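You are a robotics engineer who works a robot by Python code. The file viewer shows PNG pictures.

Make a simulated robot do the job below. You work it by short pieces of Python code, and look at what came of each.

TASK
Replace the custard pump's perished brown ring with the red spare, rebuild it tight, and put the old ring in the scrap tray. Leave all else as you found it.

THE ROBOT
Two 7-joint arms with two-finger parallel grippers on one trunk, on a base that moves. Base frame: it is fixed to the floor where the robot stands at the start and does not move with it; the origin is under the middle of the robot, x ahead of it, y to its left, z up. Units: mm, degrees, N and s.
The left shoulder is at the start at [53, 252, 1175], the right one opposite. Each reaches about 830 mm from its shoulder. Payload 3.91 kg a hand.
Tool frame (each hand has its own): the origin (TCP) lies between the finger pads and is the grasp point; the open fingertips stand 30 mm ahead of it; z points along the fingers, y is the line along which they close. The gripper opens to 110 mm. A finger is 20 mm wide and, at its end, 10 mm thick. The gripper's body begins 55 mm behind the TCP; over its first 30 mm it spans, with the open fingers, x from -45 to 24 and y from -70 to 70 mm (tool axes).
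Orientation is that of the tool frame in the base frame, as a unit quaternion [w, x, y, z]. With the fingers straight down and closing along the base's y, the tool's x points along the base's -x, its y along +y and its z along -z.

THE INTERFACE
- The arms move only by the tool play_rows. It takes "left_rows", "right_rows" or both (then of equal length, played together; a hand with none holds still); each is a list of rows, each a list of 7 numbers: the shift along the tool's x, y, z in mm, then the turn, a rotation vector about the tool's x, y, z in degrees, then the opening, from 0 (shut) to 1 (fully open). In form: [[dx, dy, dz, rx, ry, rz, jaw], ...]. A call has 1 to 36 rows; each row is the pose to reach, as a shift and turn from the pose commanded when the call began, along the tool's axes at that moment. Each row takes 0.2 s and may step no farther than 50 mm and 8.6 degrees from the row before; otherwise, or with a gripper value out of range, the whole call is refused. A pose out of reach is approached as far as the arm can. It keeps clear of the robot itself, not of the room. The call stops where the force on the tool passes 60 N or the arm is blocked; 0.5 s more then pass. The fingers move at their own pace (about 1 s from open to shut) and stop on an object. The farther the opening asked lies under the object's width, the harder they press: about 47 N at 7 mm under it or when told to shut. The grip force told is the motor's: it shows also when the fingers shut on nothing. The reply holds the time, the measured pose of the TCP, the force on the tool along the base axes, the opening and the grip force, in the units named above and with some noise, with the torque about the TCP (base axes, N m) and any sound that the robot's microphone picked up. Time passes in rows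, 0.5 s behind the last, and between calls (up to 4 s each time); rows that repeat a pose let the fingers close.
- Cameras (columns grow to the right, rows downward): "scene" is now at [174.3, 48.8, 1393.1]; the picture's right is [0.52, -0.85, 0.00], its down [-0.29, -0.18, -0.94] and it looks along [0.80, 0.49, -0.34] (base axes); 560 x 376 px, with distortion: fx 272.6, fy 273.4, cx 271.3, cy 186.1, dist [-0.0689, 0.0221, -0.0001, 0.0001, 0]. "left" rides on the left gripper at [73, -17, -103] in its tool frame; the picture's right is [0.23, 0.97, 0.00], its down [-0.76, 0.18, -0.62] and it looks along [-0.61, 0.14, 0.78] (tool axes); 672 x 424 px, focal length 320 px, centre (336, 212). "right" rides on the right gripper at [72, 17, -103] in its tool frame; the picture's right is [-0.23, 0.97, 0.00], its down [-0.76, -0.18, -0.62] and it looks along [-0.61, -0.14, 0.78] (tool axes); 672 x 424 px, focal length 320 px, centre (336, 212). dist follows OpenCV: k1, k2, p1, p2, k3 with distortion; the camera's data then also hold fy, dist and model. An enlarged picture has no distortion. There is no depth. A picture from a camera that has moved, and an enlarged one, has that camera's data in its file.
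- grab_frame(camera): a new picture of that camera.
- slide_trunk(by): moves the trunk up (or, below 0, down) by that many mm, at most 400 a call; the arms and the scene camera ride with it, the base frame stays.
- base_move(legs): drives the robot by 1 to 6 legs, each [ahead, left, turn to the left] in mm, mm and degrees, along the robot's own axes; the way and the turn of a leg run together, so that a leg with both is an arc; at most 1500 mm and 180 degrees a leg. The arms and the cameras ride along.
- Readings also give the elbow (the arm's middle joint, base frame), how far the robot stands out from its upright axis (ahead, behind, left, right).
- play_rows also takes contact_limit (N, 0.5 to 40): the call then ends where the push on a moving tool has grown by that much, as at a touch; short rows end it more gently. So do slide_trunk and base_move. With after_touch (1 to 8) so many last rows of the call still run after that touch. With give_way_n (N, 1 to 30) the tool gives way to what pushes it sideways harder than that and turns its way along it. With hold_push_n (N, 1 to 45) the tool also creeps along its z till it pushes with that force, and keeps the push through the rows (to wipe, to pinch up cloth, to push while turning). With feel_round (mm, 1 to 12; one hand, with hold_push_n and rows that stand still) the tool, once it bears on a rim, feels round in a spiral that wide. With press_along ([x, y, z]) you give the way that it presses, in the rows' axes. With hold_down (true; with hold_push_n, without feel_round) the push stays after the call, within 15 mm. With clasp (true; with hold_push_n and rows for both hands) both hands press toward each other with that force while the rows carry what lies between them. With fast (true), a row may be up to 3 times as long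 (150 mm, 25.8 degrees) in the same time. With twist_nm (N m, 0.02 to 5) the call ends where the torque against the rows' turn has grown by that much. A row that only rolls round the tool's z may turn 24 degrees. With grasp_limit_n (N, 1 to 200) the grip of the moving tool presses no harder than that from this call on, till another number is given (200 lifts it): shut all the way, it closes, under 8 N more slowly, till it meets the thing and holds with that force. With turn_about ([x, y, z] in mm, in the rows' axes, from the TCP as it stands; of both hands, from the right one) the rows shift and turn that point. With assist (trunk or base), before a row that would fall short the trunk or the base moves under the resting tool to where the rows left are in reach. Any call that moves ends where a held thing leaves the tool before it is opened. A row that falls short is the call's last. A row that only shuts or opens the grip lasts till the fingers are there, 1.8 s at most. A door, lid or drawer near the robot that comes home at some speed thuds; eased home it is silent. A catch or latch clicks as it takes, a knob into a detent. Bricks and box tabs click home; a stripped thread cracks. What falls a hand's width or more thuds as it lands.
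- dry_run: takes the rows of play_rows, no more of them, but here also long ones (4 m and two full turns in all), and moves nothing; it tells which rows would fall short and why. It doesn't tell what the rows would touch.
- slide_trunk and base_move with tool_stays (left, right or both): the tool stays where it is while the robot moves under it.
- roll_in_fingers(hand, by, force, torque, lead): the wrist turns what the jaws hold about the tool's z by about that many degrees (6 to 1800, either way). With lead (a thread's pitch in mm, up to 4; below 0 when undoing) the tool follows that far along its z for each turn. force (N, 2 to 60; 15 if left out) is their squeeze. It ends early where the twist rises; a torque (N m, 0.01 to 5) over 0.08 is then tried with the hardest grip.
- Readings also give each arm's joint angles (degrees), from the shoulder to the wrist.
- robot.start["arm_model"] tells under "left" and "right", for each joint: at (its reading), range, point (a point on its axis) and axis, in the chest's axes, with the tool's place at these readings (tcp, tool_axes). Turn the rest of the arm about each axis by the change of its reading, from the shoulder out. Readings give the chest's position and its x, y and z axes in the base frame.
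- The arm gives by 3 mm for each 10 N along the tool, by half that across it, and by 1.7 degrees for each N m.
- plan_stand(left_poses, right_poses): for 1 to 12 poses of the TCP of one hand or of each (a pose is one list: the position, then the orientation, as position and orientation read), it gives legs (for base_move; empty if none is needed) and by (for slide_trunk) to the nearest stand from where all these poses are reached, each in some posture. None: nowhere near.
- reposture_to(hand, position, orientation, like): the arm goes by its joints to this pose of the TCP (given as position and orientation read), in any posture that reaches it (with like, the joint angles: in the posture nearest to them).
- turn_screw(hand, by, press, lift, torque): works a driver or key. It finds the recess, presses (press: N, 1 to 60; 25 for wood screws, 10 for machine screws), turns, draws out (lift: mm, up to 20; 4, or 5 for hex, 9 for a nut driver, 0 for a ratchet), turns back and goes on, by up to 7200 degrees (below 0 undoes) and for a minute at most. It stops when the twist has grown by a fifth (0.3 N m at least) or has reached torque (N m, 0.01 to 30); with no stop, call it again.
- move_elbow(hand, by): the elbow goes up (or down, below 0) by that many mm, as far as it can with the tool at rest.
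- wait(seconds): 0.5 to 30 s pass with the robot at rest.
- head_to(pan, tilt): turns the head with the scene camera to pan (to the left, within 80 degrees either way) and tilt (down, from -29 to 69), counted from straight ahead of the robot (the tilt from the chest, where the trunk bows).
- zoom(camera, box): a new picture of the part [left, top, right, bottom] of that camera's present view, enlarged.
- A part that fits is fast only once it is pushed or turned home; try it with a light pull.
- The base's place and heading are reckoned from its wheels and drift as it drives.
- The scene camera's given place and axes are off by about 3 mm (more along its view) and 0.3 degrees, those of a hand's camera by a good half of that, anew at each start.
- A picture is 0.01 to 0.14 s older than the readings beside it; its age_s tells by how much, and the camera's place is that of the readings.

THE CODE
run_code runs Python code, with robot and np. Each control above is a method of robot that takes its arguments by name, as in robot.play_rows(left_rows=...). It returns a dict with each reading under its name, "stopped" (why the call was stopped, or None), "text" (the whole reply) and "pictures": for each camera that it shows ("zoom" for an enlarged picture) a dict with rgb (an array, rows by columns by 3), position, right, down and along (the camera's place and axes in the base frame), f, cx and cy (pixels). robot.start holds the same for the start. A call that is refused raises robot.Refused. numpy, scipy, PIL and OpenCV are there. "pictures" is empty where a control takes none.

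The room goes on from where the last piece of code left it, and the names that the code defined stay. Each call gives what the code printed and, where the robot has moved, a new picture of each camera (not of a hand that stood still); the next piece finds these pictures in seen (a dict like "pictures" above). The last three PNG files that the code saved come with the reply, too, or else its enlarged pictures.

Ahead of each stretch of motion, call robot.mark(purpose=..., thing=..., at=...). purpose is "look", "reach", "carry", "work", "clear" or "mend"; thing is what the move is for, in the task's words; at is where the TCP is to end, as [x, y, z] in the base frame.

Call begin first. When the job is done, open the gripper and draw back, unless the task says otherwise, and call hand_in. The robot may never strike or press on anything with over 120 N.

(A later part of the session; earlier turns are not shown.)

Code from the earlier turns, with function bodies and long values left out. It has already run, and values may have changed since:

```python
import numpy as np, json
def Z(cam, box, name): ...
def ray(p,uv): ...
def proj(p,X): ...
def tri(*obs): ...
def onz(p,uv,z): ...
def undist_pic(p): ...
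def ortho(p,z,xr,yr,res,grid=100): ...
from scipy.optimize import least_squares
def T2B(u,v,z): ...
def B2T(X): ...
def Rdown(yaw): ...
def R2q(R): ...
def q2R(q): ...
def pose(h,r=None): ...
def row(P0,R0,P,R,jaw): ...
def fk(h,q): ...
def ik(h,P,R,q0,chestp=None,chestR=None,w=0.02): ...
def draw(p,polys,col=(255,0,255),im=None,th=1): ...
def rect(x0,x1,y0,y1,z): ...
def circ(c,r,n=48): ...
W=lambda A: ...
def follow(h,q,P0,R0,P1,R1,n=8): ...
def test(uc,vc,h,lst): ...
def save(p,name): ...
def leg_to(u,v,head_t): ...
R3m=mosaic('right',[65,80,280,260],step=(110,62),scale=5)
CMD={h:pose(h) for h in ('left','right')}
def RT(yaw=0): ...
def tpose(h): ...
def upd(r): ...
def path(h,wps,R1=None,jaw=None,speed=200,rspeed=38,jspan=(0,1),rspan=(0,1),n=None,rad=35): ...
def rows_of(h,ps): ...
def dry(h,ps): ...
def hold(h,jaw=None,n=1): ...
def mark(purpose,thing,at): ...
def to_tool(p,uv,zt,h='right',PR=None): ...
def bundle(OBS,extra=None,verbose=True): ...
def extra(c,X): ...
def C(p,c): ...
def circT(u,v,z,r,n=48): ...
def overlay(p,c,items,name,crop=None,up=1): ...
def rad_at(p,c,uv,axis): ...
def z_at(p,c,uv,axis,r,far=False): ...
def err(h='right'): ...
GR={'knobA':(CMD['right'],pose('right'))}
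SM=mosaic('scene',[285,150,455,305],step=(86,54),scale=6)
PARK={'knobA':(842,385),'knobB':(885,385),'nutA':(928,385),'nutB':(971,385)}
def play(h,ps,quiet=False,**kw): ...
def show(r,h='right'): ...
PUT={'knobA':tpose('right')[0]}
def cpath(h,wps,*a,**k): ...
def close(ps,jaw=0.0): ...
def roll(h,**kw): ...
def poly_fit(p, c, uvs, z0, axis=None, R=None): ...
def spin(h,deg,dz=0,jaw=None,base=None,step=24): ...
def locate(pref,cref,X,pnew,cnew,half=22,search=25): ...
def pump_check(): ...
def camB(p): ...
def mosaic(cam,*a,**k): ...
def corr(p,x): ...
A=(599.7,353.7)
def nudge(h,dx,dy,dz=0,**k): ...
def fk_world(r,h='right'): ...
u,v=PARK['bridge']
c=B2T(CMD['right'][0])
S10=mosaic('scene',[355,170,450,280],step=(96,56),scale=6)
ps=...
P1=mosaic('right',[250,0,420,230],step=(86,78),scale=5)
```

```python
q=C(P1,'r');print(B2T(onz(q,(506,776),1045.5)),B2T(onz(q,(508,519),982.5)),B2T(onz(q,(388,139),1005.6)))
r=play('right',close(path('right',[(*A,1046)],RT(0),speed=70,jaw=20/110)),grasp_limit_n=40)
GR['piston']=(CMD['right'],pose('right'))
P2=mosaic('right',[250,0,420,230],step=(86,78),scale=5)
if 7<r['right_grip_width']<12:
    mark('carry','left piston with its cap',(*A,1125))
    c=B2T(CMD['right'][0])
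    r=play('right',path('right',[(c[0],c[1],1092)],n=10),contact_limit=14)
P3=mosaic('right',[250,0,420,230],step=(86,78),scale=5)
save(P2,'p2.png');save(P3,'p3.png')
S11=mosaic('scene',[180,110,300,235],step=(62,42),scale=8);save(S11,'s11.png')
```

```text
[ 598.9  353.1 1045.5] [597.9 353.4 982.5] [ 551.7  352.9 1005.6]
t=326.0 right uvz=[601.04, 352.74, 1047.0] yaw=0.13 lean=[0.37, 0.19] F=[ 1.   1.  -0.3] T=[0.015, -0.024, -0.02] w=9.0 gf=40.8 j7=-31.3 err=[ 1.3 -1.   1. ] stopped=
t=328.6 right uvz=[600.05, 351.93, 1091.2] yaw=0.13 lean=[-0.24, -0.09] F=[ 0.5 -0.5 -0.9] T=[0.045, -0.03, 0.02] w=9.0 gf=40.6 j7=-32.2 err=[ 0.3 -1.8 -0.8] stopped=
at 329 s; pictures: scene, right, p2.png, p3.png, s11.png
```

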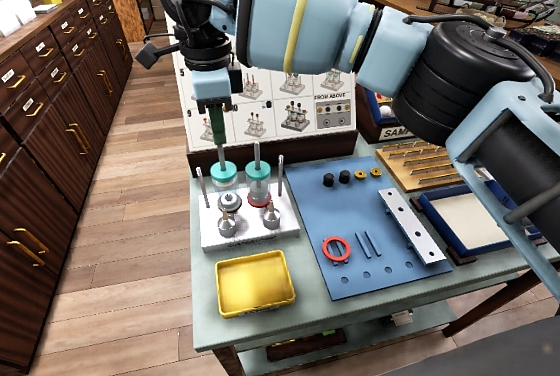

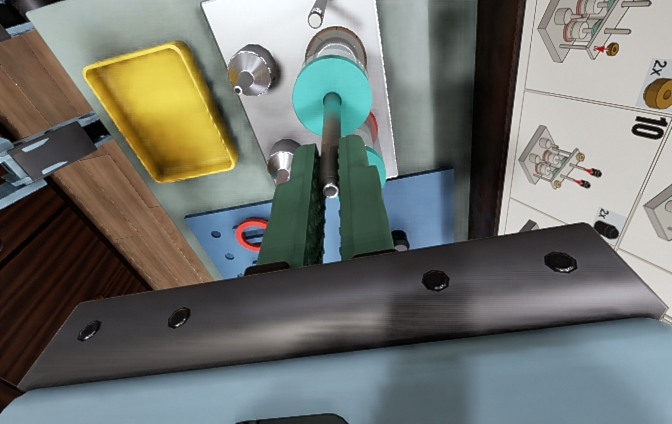

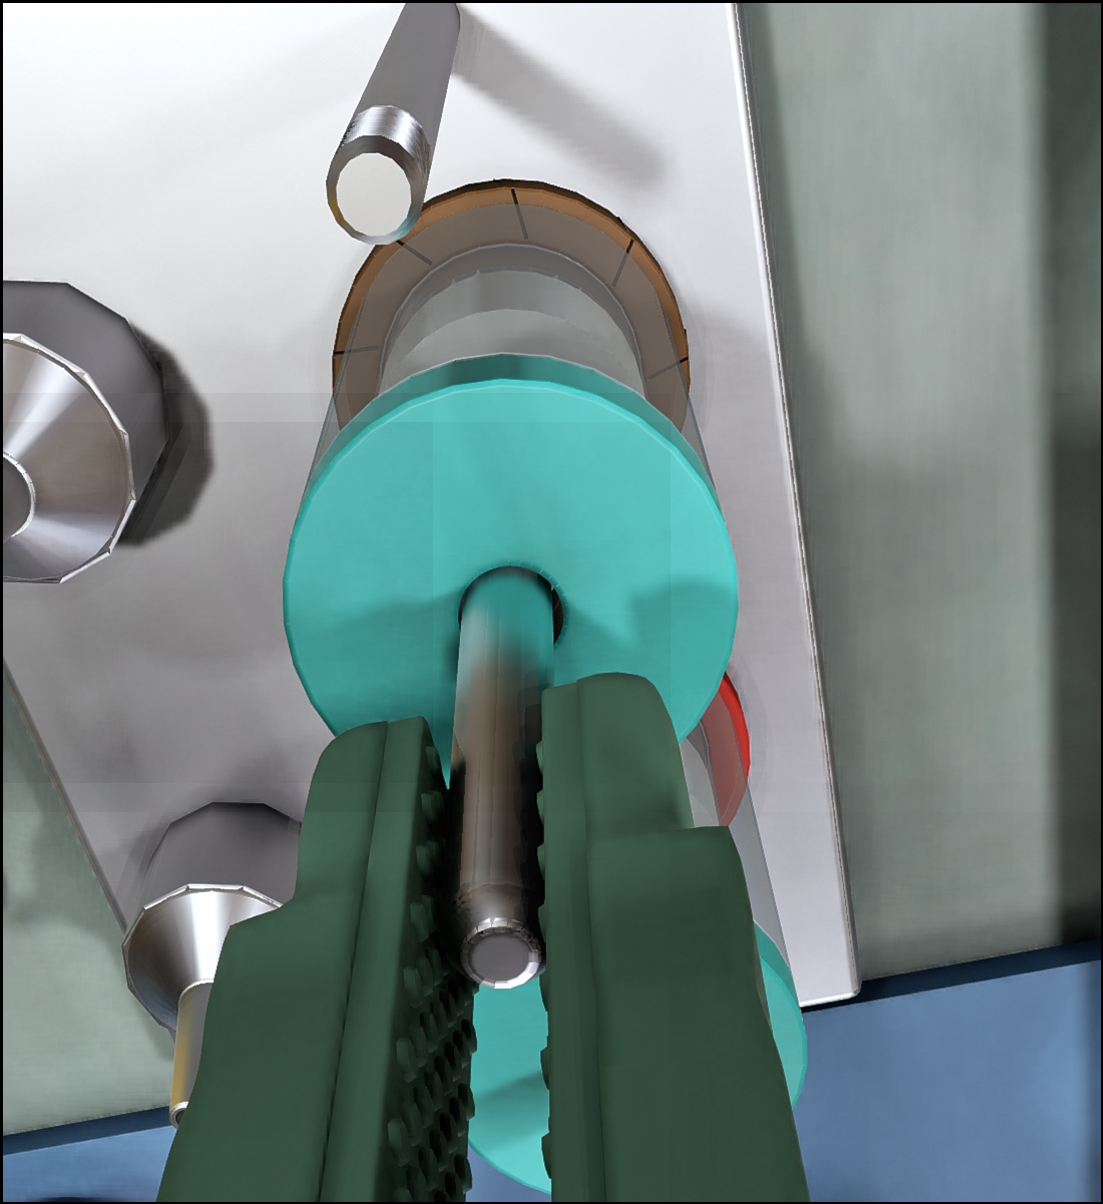

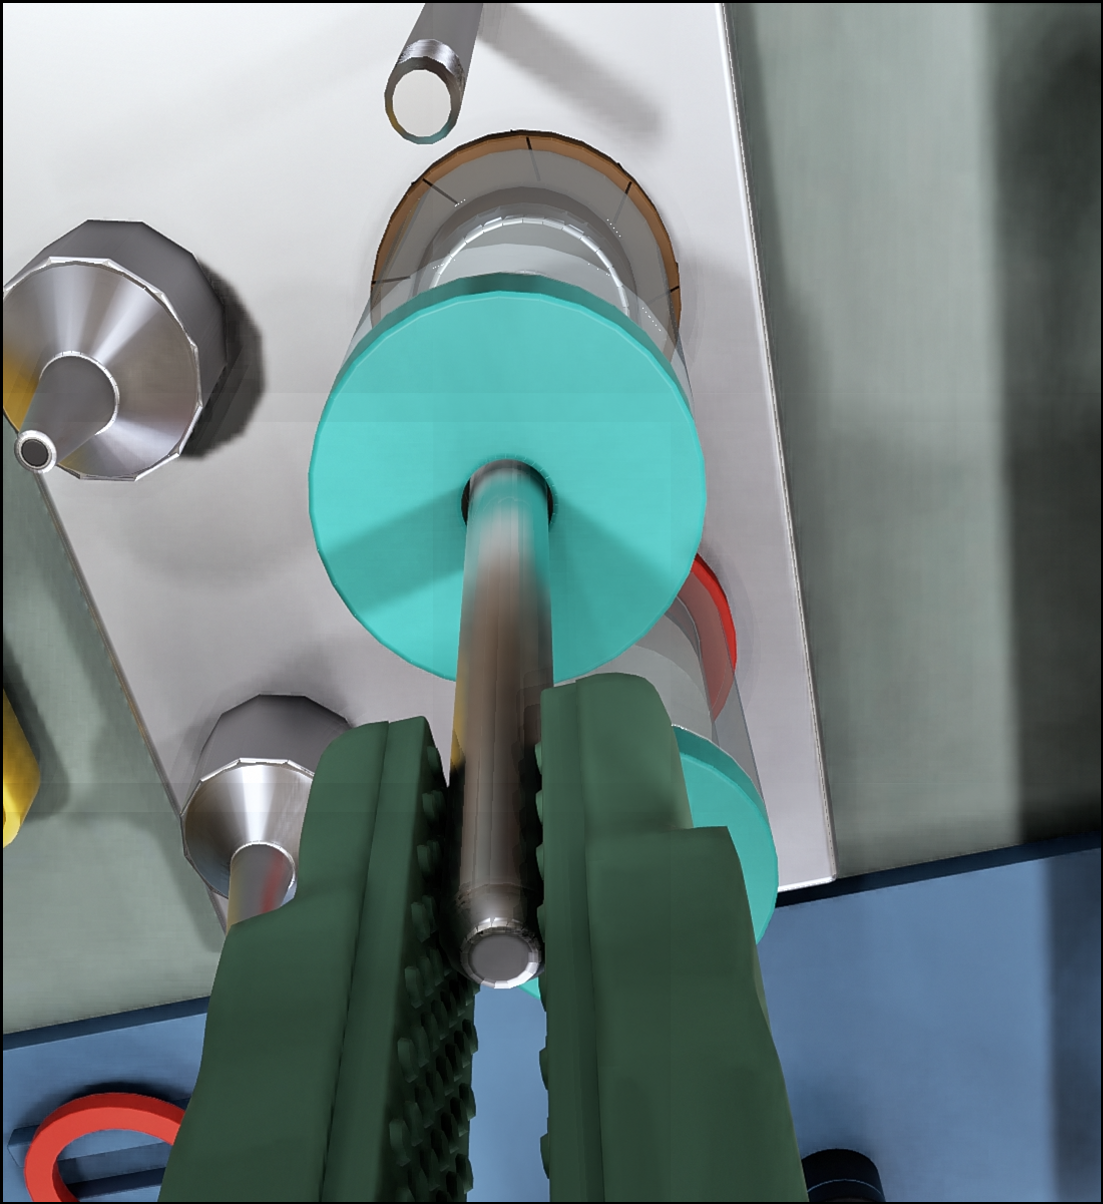

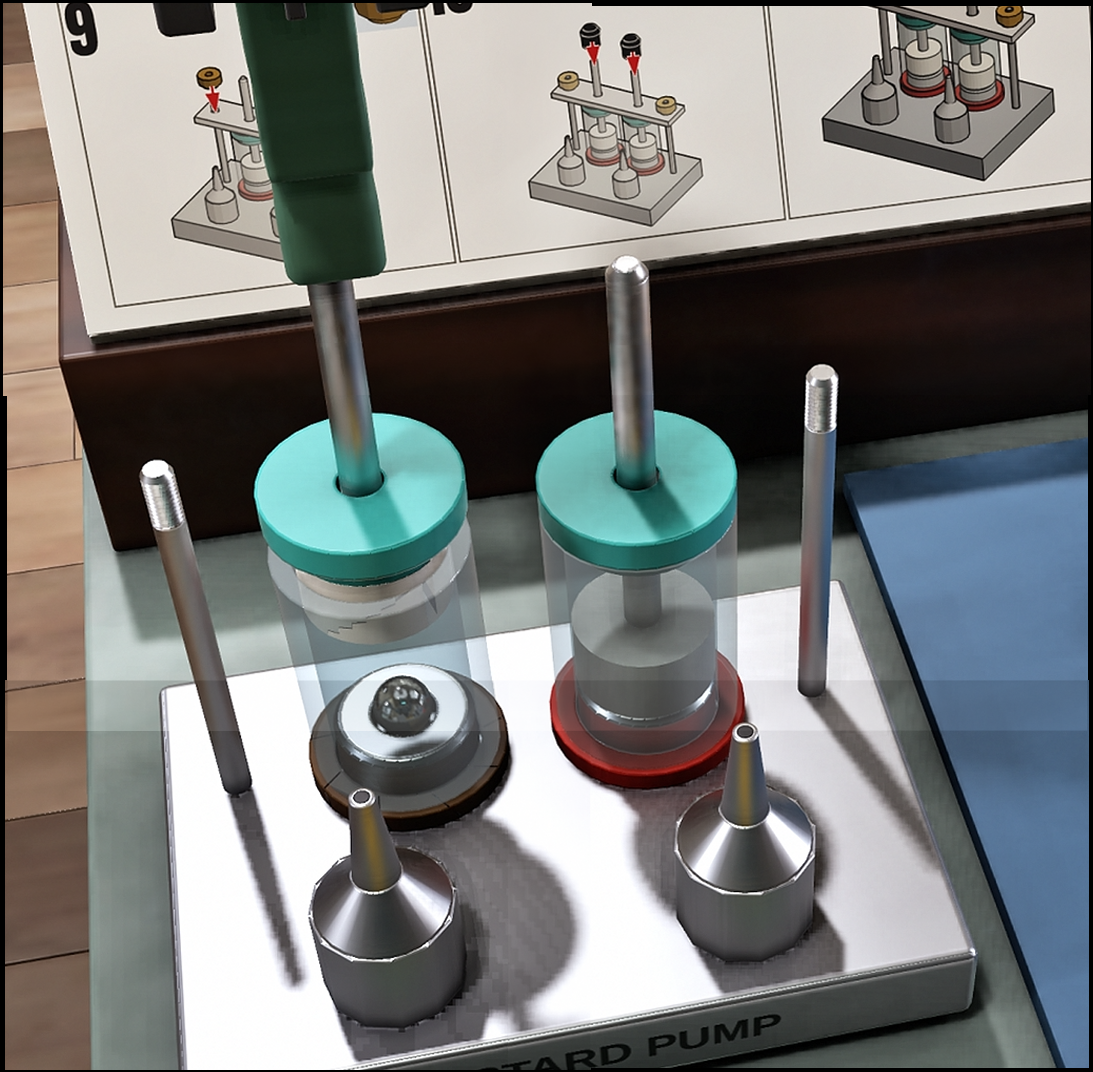

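```python
zb=z_at(S11,'s',(375,644),A,19);print('piston bottom',zb,'below TCP',tpose('right')[0][2]-zb)
c=B2T(CMD['right'][0])
r=play('right',path('right',[(c[0],c[1],1122)],n=7),contact_limit=8)
PARK['piston']=(868,292);u,v=PARK['piston']
mark('carry','left piston with its cap',(u,v,1002))
P4=mosaic('right',[250,0,420,230],step=(86,78),scale=5)
S12=mosaic('scene',[180,110,300,235],step=(62,42),scale=8);save(S12,'s12.png');save(P4,'p4.png')
```

```text
piston bottom 955.58908343433 below TCP 135.6109165656701
t=330.5 right uvz=[600.62, 354.16, 1122.8] yaw=0.13 lean=[-0.24, -0.09] F=[ 0.3 -0.2  0.2] T=[-0.006, -0.029, 0.02] w=9.0 gf=41.0 j7=-33.7 err=[0.9 0.5 0.8] stopped=
at 331 s; pictures: scene, right, s12.png, p4.png
```

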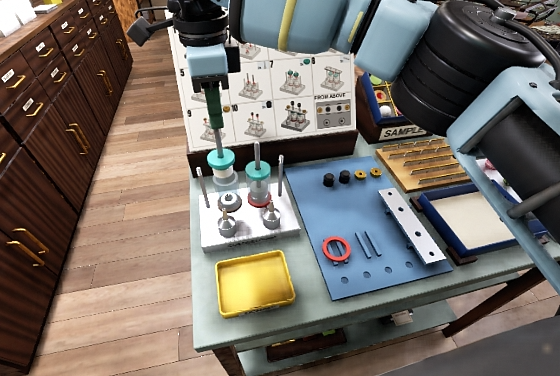

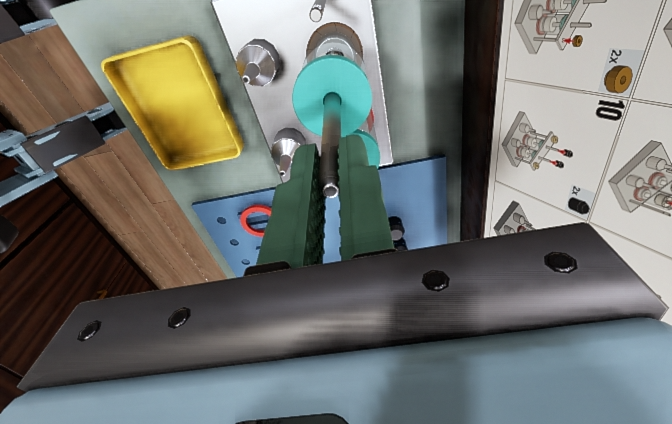

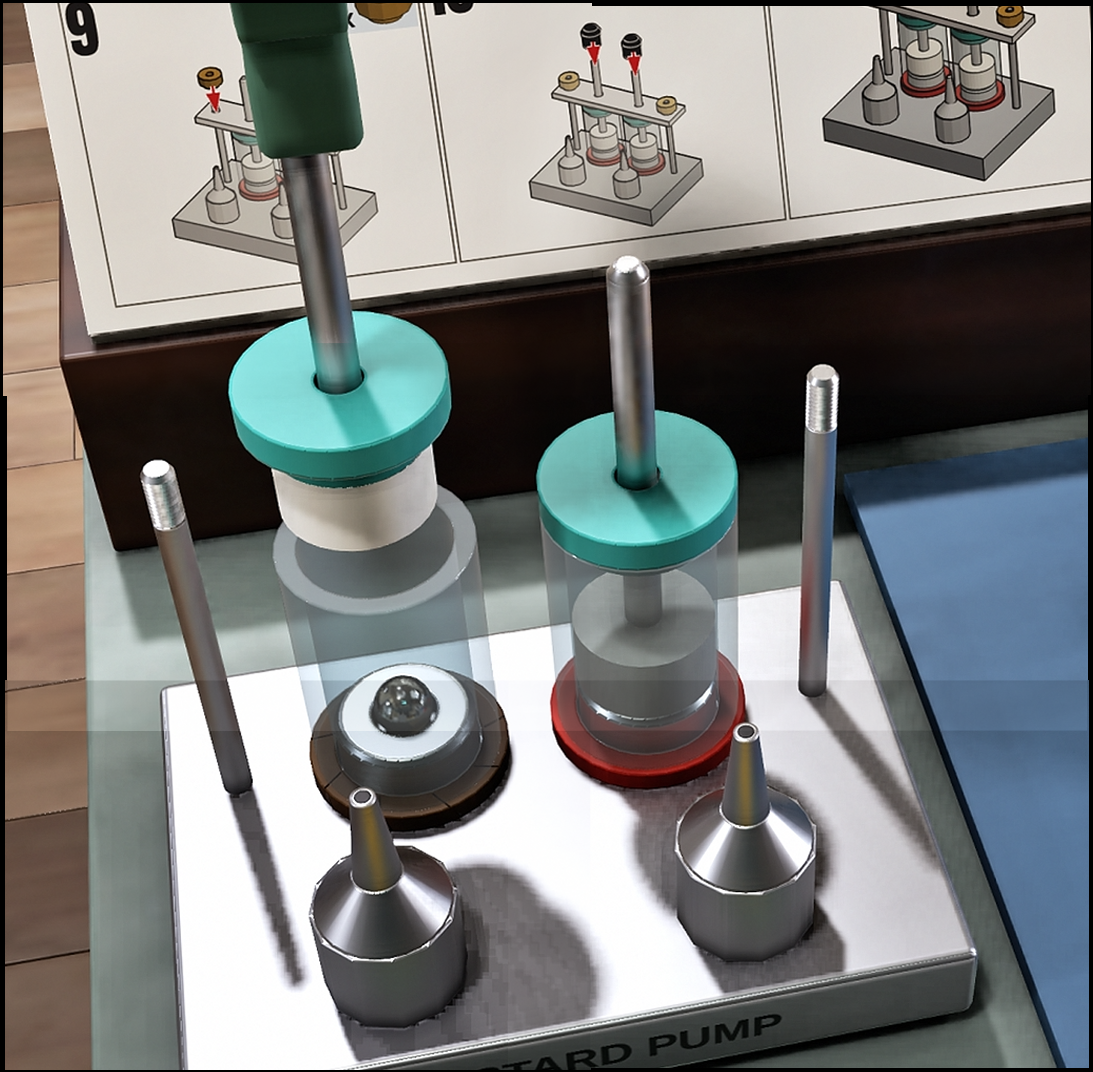

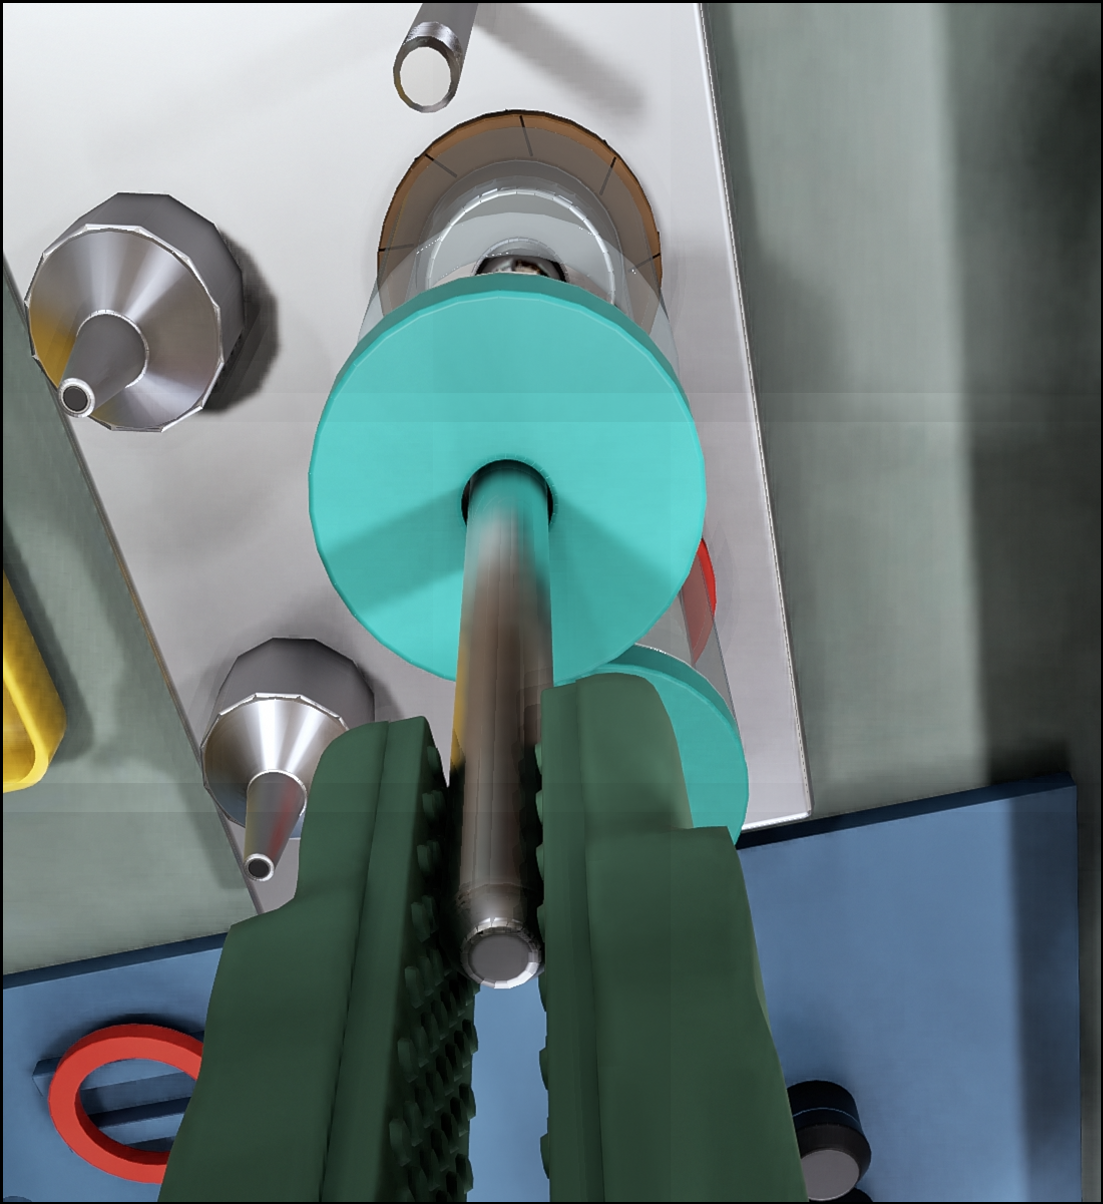

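```python
ps=path('right',[(c[0]+2,c[1]-8,1136),(640,294,1138),(u,v,1125),(u,v,1016)],RT(0),rad=60,speed=180)
r=play('right',ps)
c=B2T(CMD['right'][0])
r=play('right',path('right',[(c[0],c[1],998)],n=6),contact_limit=3)
PUT['piston']=tpose('right')[0]
S13=mosaic('scene',[300,130,390,235],step=(92,54),scale=6);save(S13,'s13.png')
S14=mosaic('scene',[190,155,290,245],step=(52,46),scale=11);save(S14,'s14.png')
```

```text
t=334.0 right uvz=[869.24, 291.81, 1016.5] yaw=0.13 lean=[0.01, 0.11] F=[ 0.5 -0.6 -0.9] T=[0.025, -0.026, -0.01] w=9.0 gf=40.1 j7=-41.6 err=[ 1.2 -0.2  0.5] stopped=
t=335.6 right uvz=[869.15, 292.85, 1005.7] yaw=0.02 lean=[0.13, 0.1] F=[ 0.2 -0.6 -0.6] T=[0.015, -0.024, -0.01] w=9.0 gf=40.4 j7=-41.6 err=[1.2 0.9 0. ] stopped=stopped in row 5 (right hand): the force on the tool changed by as much as was asked; the
at 336 s; pictures: scene, right, s13.png, s14.png
```

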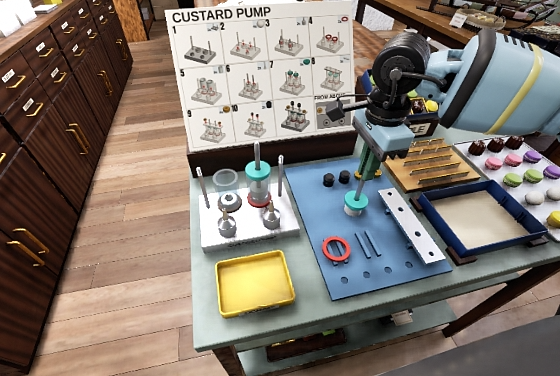

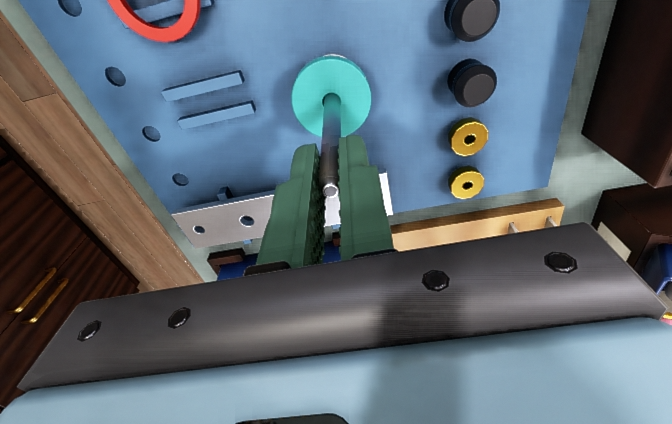

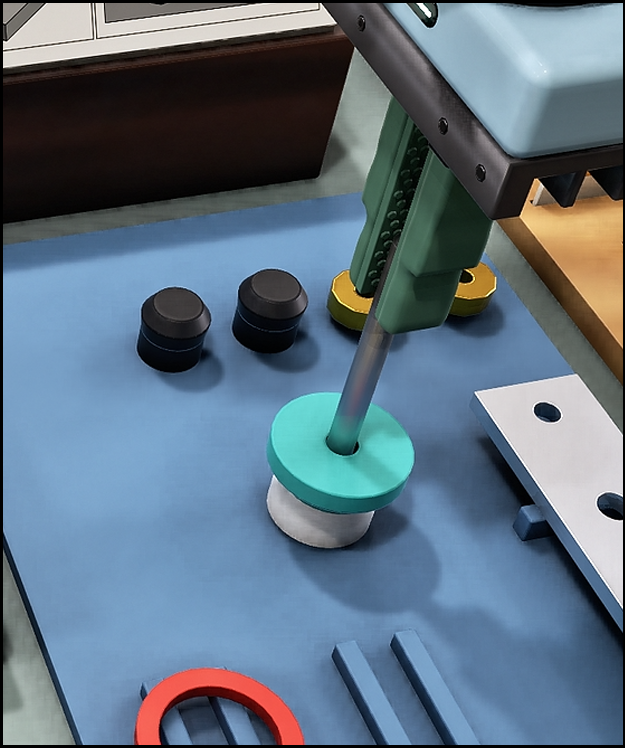

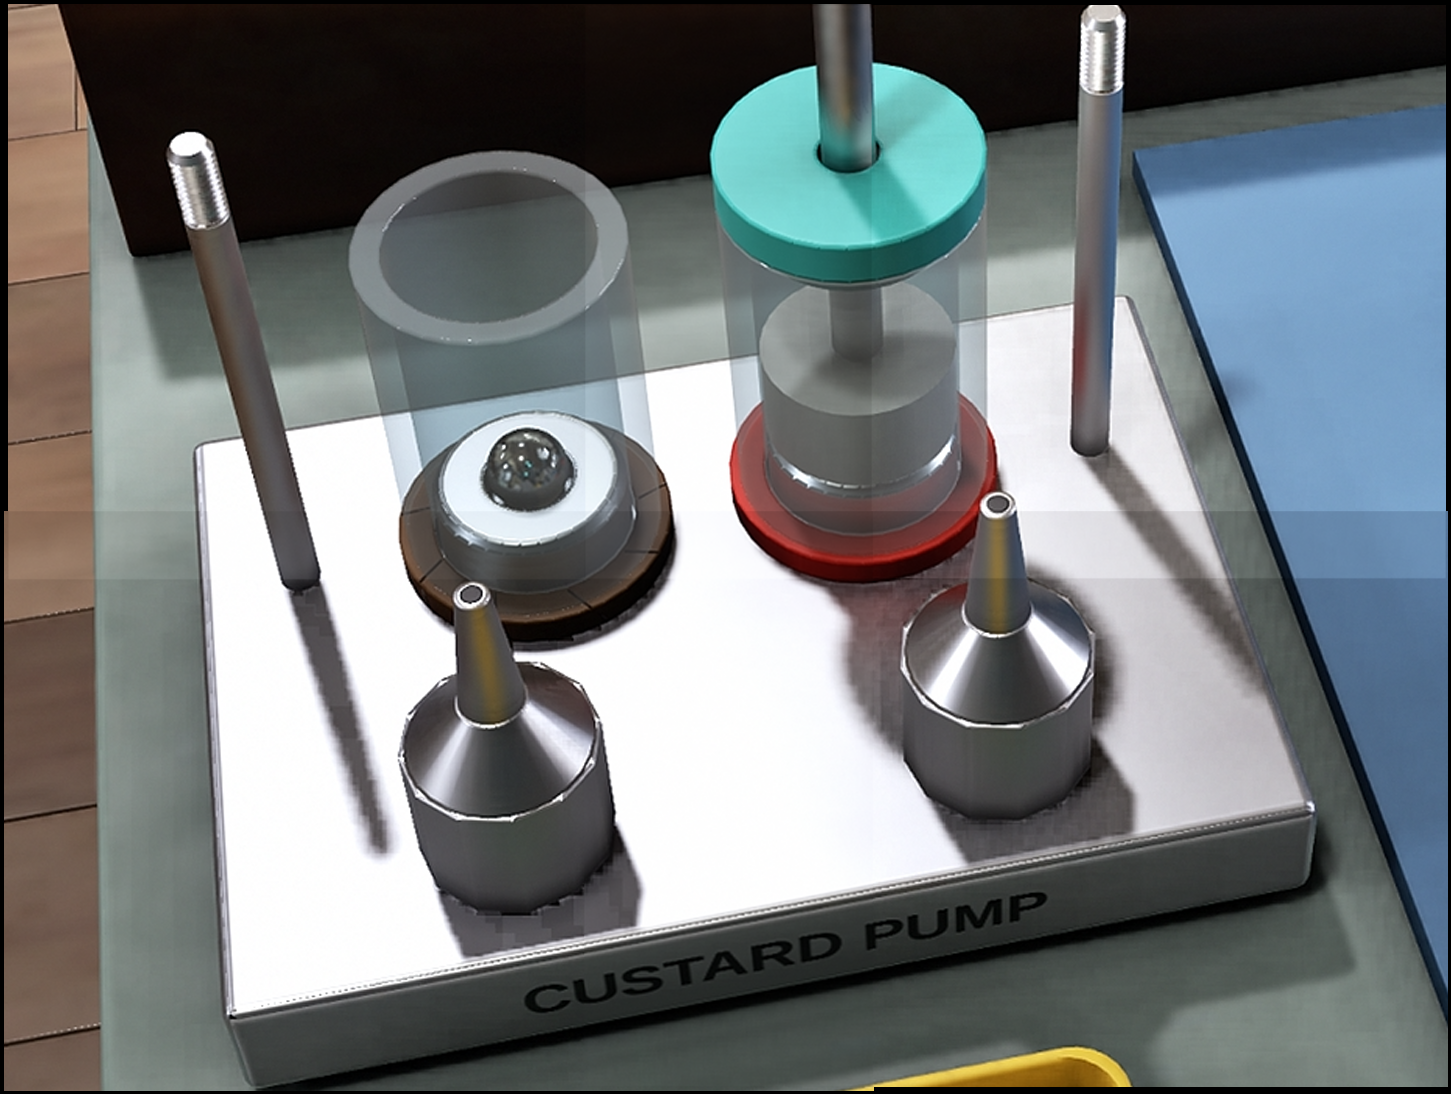

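```python
print('barrel top centre',B2T(onz(C(S14,'s'),(489,247),972.5)),'rim z',z_at(S14,'s',(470,344),A,25),z_at(S14,'s',(503,151),A,25,far=True),'spigot top',z_at(S14,'s',(528,544),A,16.5),'ring top/bottom',z_at(S14,'s',(555,622),A,27),z_at(S14,'s',(560,640),A,27))
mark('clear','left piston with its cap',(u,v,1060))
r=play('right',hold('right',26/110))
mark('reach','left barrel',(*A,975))
ps=path('right',[(u,v,1075),(720,300,1098),(A[0]-0.4,A[1],1098),(A[0]-0.4,A[1],1015)],RT(0),jaw=66/110,jspan=(0.3,0.7),rad=40,speed=200)
r=play('right',ps)
Q1=mosaic('right',[240,0,440,230],step=(100,78),scale=5);save(Q1,'q1.png')
```

```text
barrel top centre [599.4 352.5 972.5] rim z 971.9128826681454 972.0564116461114 spigot top 908.502987924515 ring top/bottom 896.940040201602 891.319568546535
t=336.1 right uvz=[869.06, 292.87, 1005.7] yaw=0.13 lean=[0.13, 0.1] F=[-0.  -0.1  0.6] T=[0.041, 0.002, -0.03] w=25.9 gf=0.1 j7=-41.5 err=[1.1 0.9 0. ] stopped=
    left_mean force : [-0.26, 0.07, 0.02]
    right_mean force : [-0.01, 0.32, 0.07]
t=339.4 right uvz=[599.82, 352.79, 1016.1] yaw=0.02 lean=[-0.1, 0.13] F=[-0.3  0.2  0.2] T=[-0.006, -0.029, 0.0] w=66.2 gf=0.1 j7=-30.9 err=[ 0.5 -0.9  1.1] stopped=
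at 339 s; pictures: scene, right, q1.png
```

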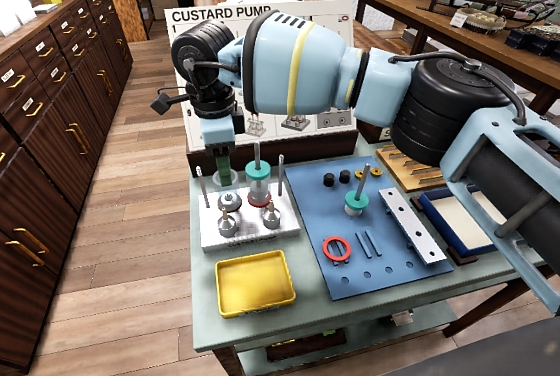

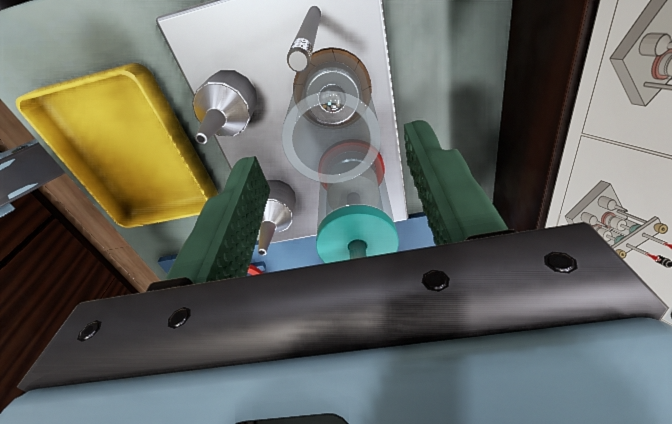

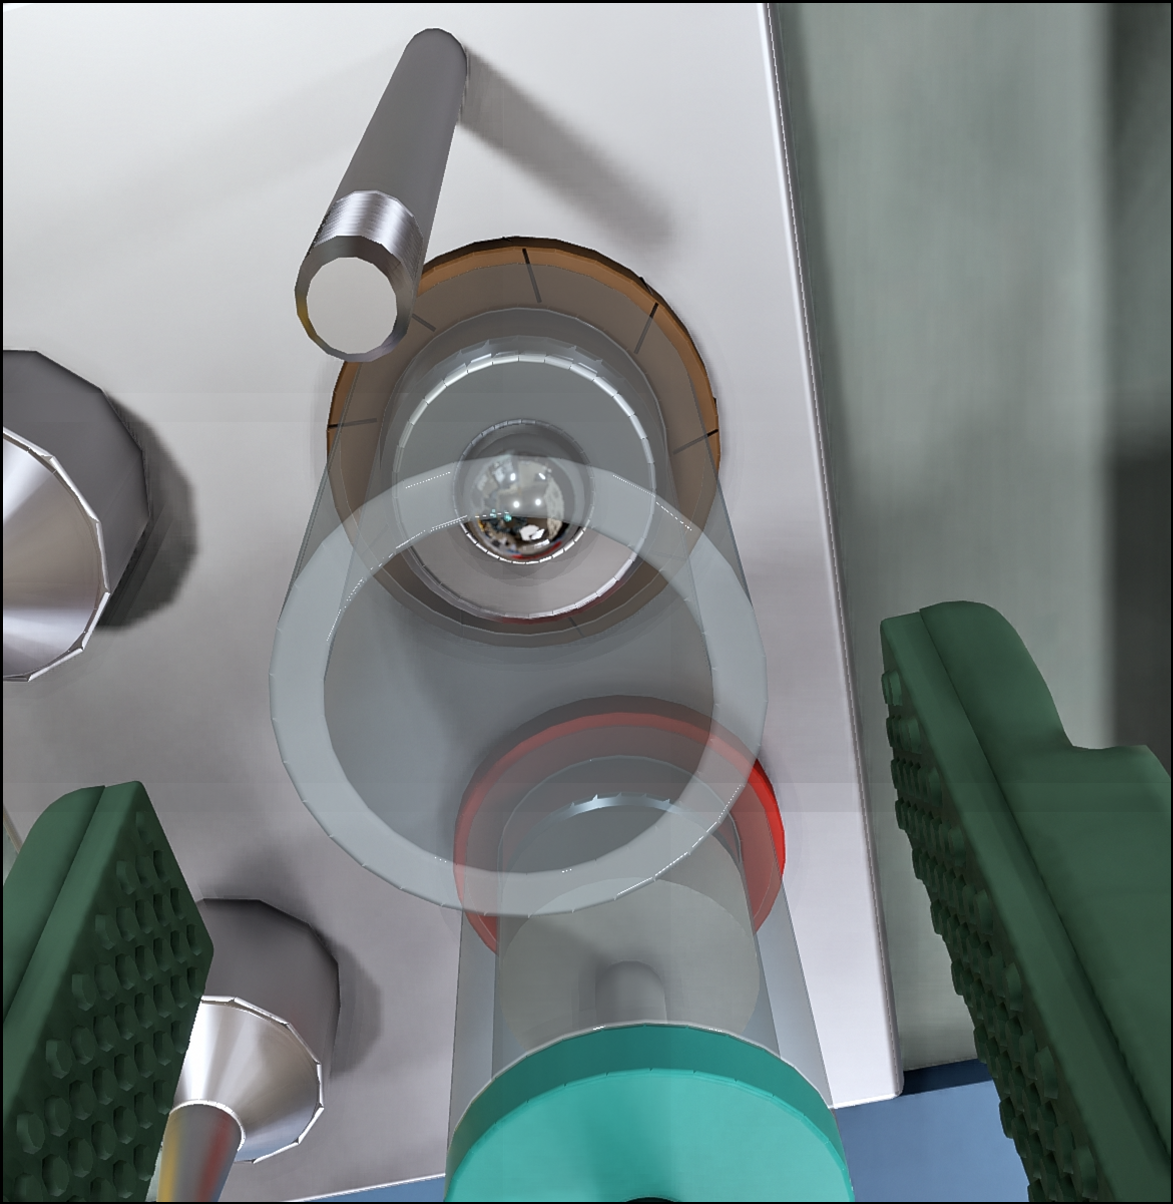

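```python
def cfit(p,c,uvs,z=None,r=None,z0=None):
    q=C(p,c)
    def f(x):
        X=np.array([B2T(onz(q,uv,x[2] if z is None else z)) for uv in uvs])
        return np.r_[np.linalg.norm(X[:,:2]-x[:2],axis=1)-(x[3] if r is None else r),1e-4*(x[2]-(z or z0)),1e-4*(x[3]-20)]
    X=np.array([B2T(onz(q,uv,z or z0)) for uv in uvs])
    s=least_squares(f,[*X.mean(0)[:2],z or z0,r or 20])
    return np.array([s.x[0],s.x[1],z or s.x[2],r or s.x[3],np.sqrt(np.mean(s.fun[:-2]**2))])
np.set_printoptions(precision=2)
print('barrel outer',cfit(Q1,'r',[(270,700),(520,457),(767,680),(520,915),(330,838),(700,848),(340,525)],z=972))
print('barrel inner',cfit(Q1,'r',[(324,690),(520,513),(715,690),(520,874),(380,565),(660,565),(390,830),(650,830)],z=972))
print('spigot top',cfit(Q1,'r',[(394,485),(524,356),(655,485),(524,618),(430,395),(618,395)],z=908.5))
print('seat',cfit(Q1,'r',[(455,490),(524,420),(592,490),(524,563)],z=908.5))
print('ring top',cfit(Q1,'r',[(328,440),(524,247),(720,440),(657,303),(345,365)],z=897))
print('spigot foot',cfit(Q1,'r',[(380,445),(524,308),(667,440),(424,348),(625,348)],z=897))
print('stud',B2T(onz(C(Q1,'r'),(352,302),1005.6)))
r=play('right',close(path('right',[(A[0]-0.8,A[1]-0.2,975)],speed=80,jaw=60/110)),grasp_limit_n=22)
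GR['barrel']=(CMD['right'],pose('right'))
Q2=mosaic('right',[240,0,440,260],step=(100,88),scale=5)
if 46<r['right_grip_width']<53:
    mark('carry','left barrel',(*A,1010))
    c=B2T(CMD['right'][0])
    r=play('right',path('right',[(c[0],c[1],1005)],n=7),contact_limit=10)
Q3=mosaic('right',[240,0,440,260],step=(100,88),scale=5)
save(Q2,'q2.png');save(Q3,'q3.png')
S15=mosaic('scene',[190,135,290,225],step=(52,46),scale=9);save(S15,'s15.png')
```

```text
barrel outer [598.51 352.61 972.    24.81   0.13]
barrel inner [598.34 352.76 972.    19.57   0.09]
spigot top [599.06 352.86 908.5   17.12   0.04]
seat [599.05 352.73 908.5    9.17   0.18]
ring top [598.79 352.81 897.    26.71   0.07]
spigot foot [598.74 352.86 897.    19.67   0.08]
stud [ 551.66  352.97 1005.6 ]
t=341.5 right uvz=[599.8, 352.7, 975.0] yaw=-0.09 lean=[0.13, 0.1] F=[ 0.98  0.31 -0.7 ] T=[0.02, -0.004, 0.0] w=49.6 gf=18.4 j7=-30.3 err=[ 0.9 -0.8  0. ] stopped=
t=343.4 right uvz=[599.78, 352.6, 1006.2] yaw=0.02 lean=[0.13, 0.1] F=[-0.14 -0.18 -0.1 ] T=[0.004, -0.031, -0.01] w=49.4 gf=23.1 j7=-30.6 err=[ 0.88 -0.9   1.2 ] stopped=
at 343 s; pictures: scene, right, q2.png, q3.png, s15.png
```

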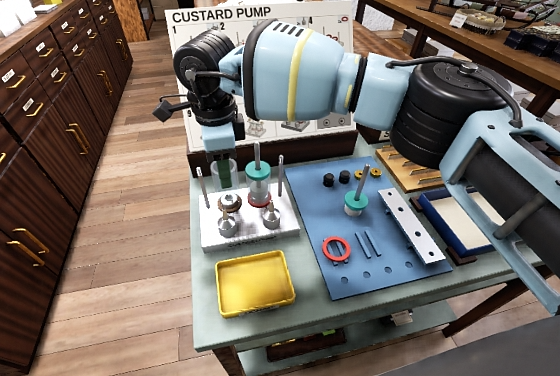

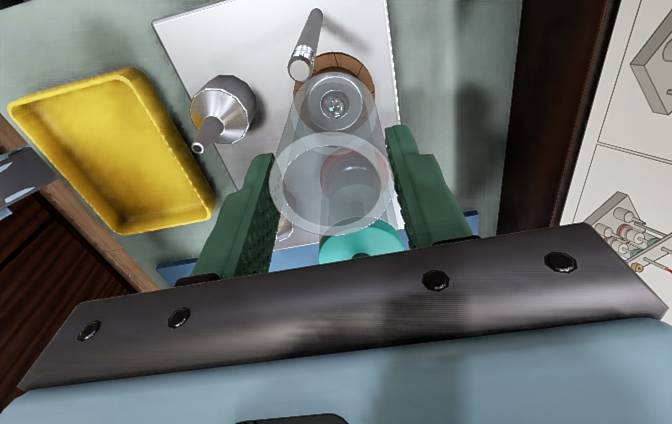

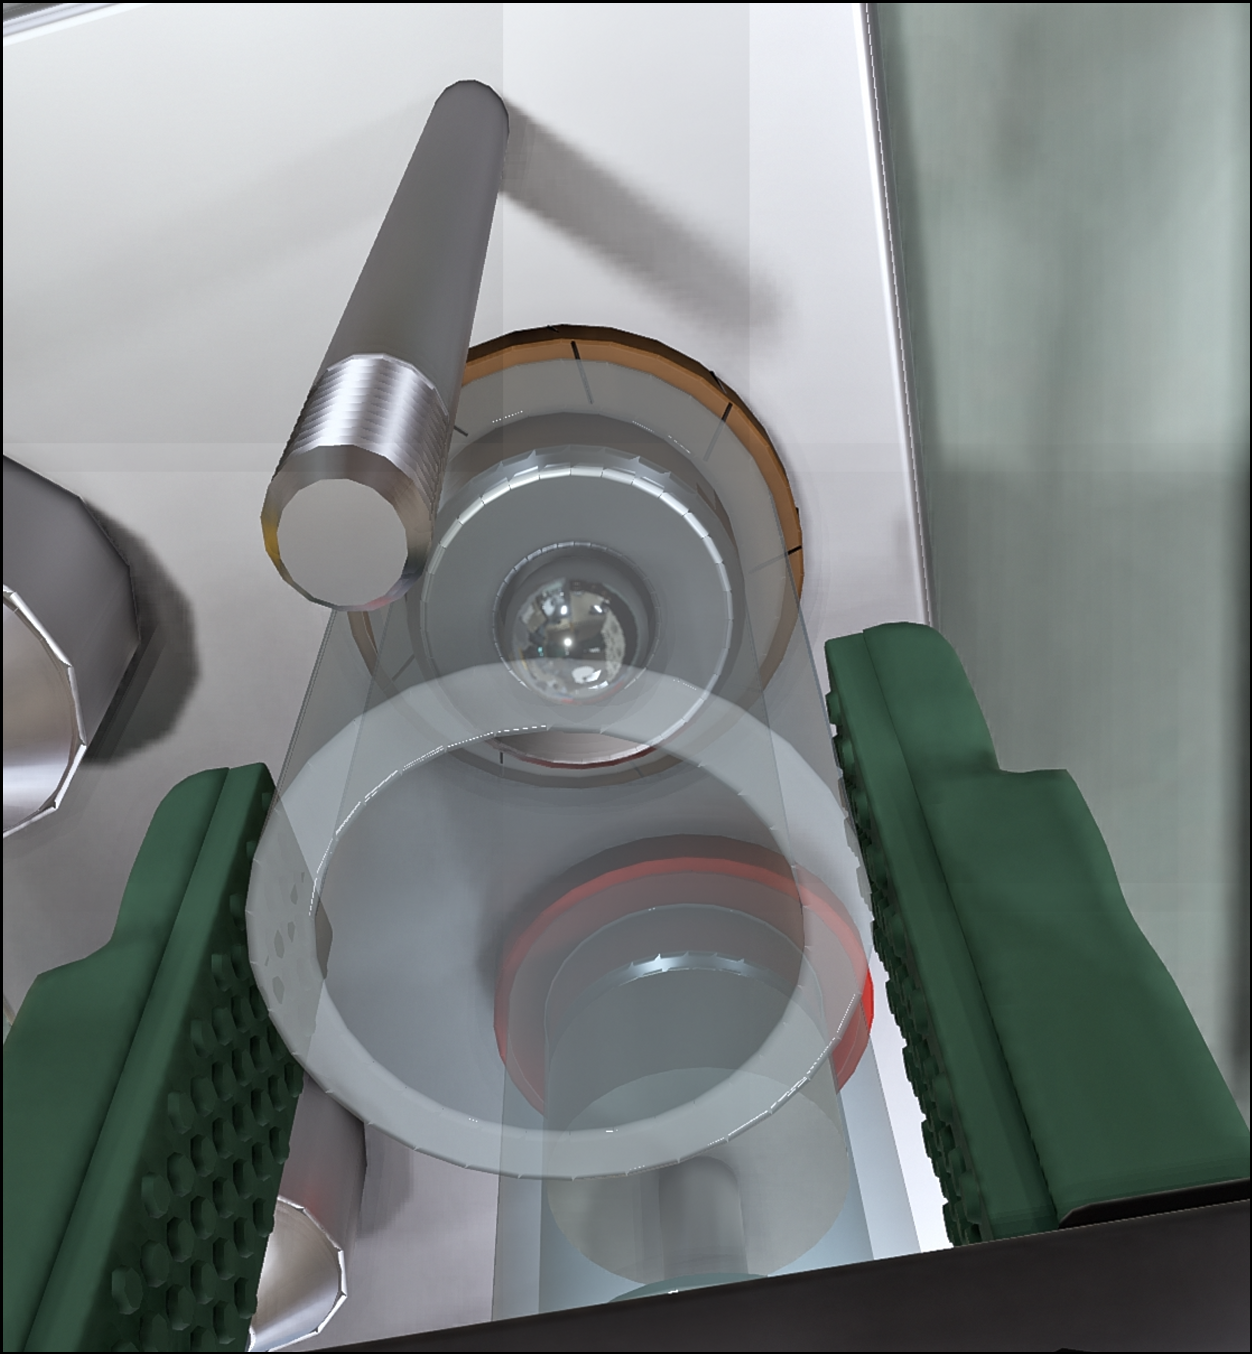

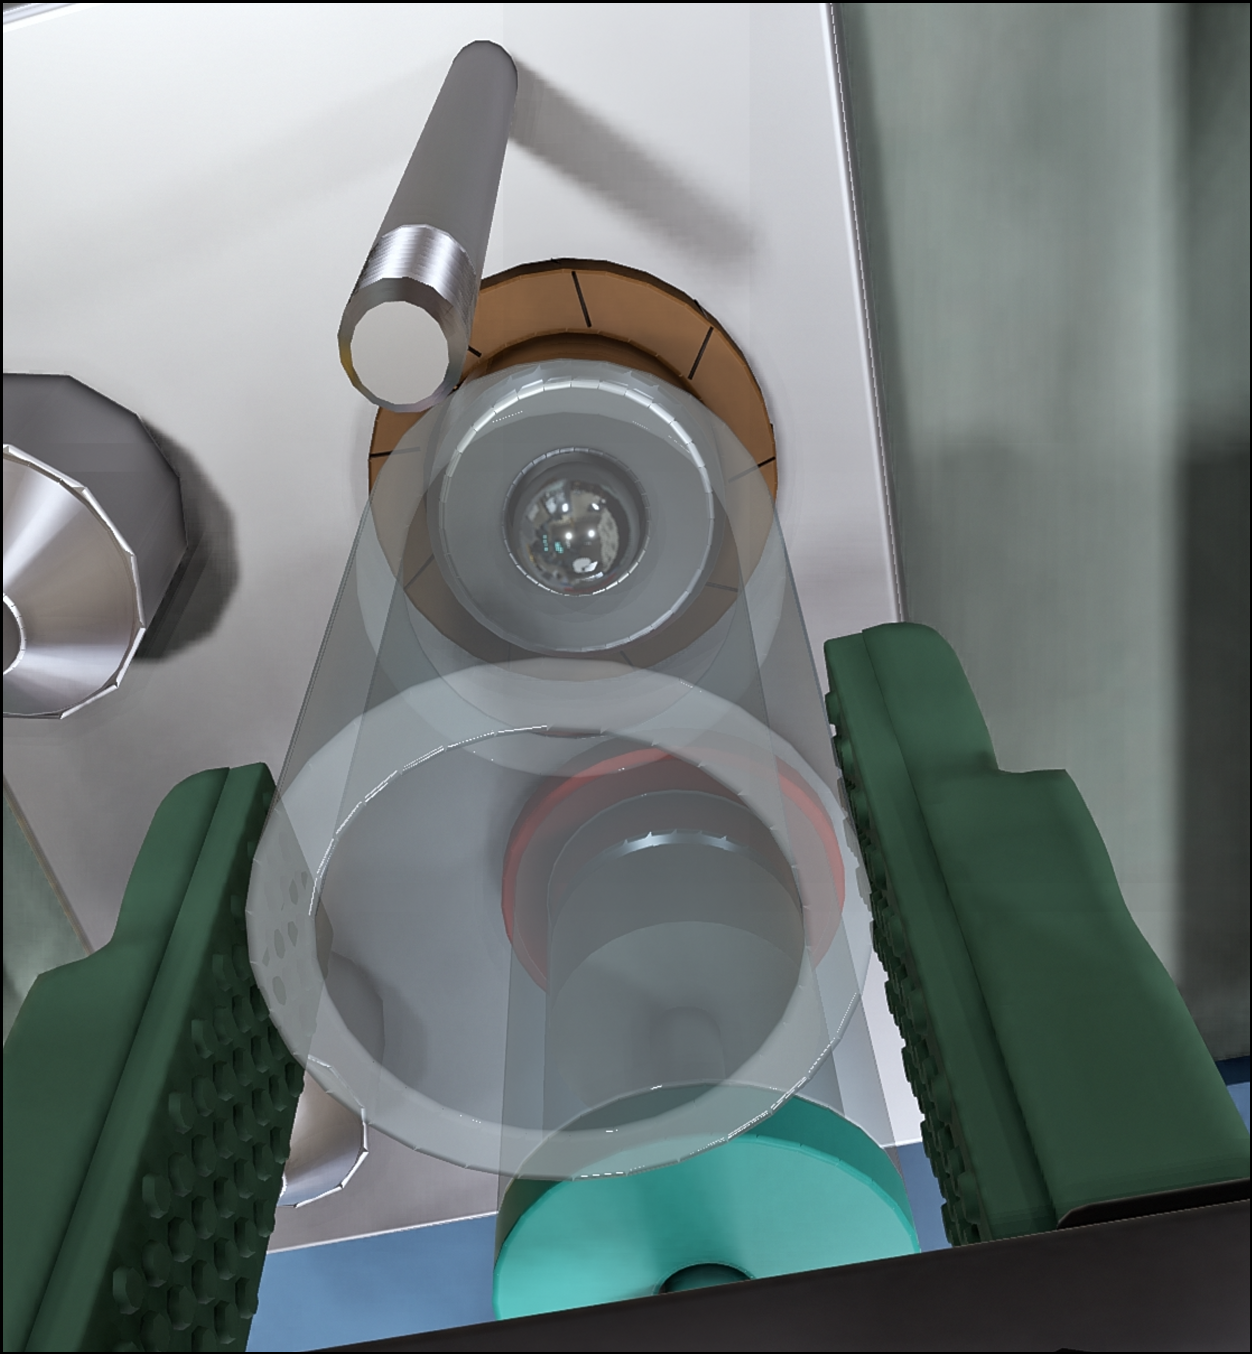

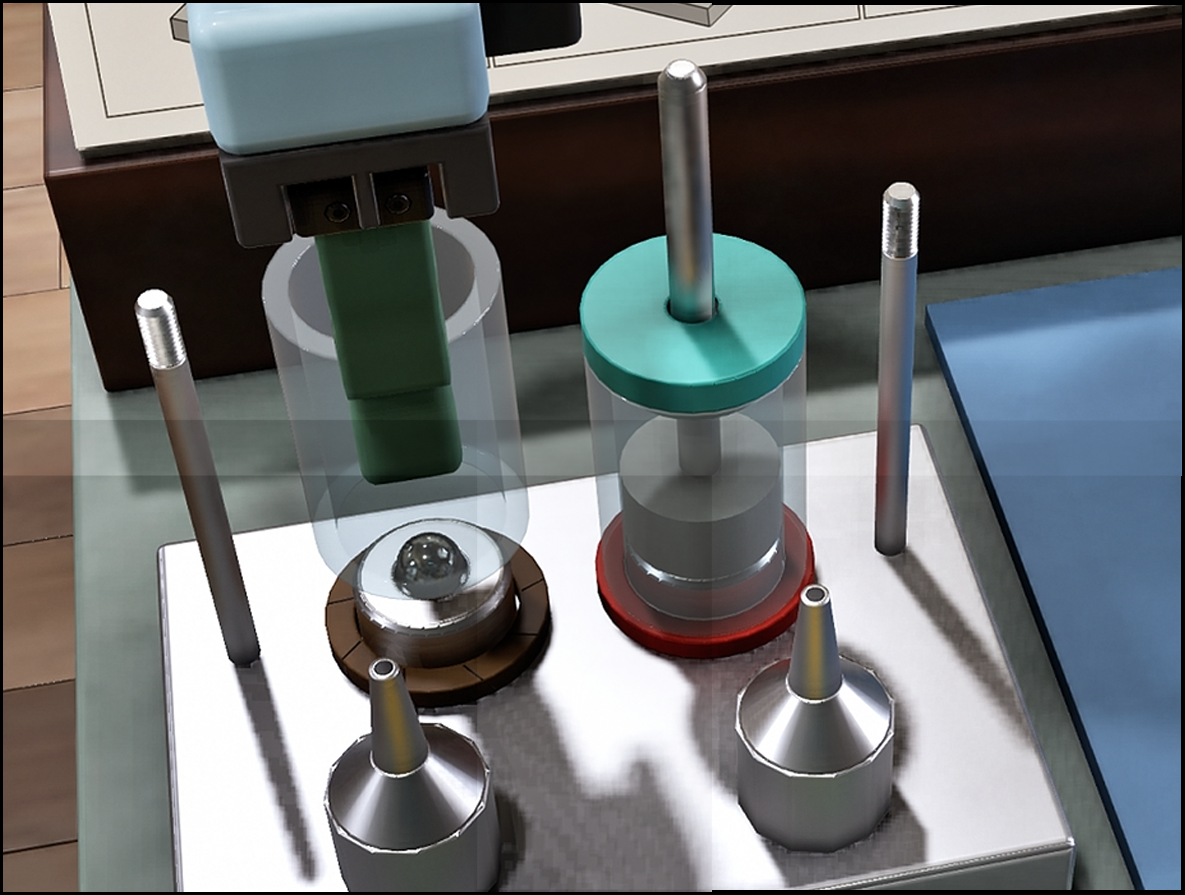

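```python
PARK['barrel']=(797,296);u,v=PARK['barrel']
mark('carry','left barrel',(u,v,949))
ps=path('right',[(c[0],c[1],1060),(625,292,1066),(u,v,1060),(u,v,957)],RT(0),rad=40,speed=170)
for P,R,j in ps: print(B2T(P),end=' ')
print()
r=play('right',ps)
c=B2T(CMD['right'][0])
r=play('right',path('right',[(c[0],c[1],942)],n=5),contact_limit=3)
PUT['barrel']=tpose('right')[0]
Q4=mosaic('right',[240,0,440,260],step=(100,88),scale=4);save(Q4,'q4.png')
S16=mosaic('scene',[190,155,290,245],step=(52,46),scale=11);save(S16,'s16.png')
```

```text
[ 598.9   353.5  1008.37] [ 598.9   353.5  1018.47] [ 599.48  352.13 1035.2 ] [ 603.92  341.66 1055.32] [ 615.55  315.77 1063.66] [ 640.31  296.17 1065.04] [ 672.29  293.1  1064.35] [ 704.58  293.85 1063.22] [ 736.87  294.6  1062.1 ] [ 769.05  295.35 1059.85] [ 793.34  295.91 1040.57] [ 797.    296.   1010.87] [797.  296.  987.3] [797.   296.   970.47] [797.   296.   960.37] [797. 296. 957.] 
t=346.9 right uvz=[797.78, 294.99, 955.7] yaw=-0.09 lean=[0.23, -0.02] F=[-0.49  0.1  -1.4 ] T=[0.027, -0.016, -0.01] w=49.4 gf=22.7 j7=-32.8 err=[ 0.78 -1.01 -1.3 ] stopped=
t=348.5 right uvz=[798.81, 295.49, 947.6] yaw=-0.09 lean=[0.23, -0.02] F=[-0.21  0.96 -0.5 ] T=[-0.024, -0.015, 0.0] w=49.4 gf=23.0 j7=-32.9 err=[ 1.81 -0.51  0.  ] stopped=stopped in row 5 (right hand): the force on the tool changed by as much as was asked; the
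at 348 s; pictures: scene, right, q4.png, s16.png
```

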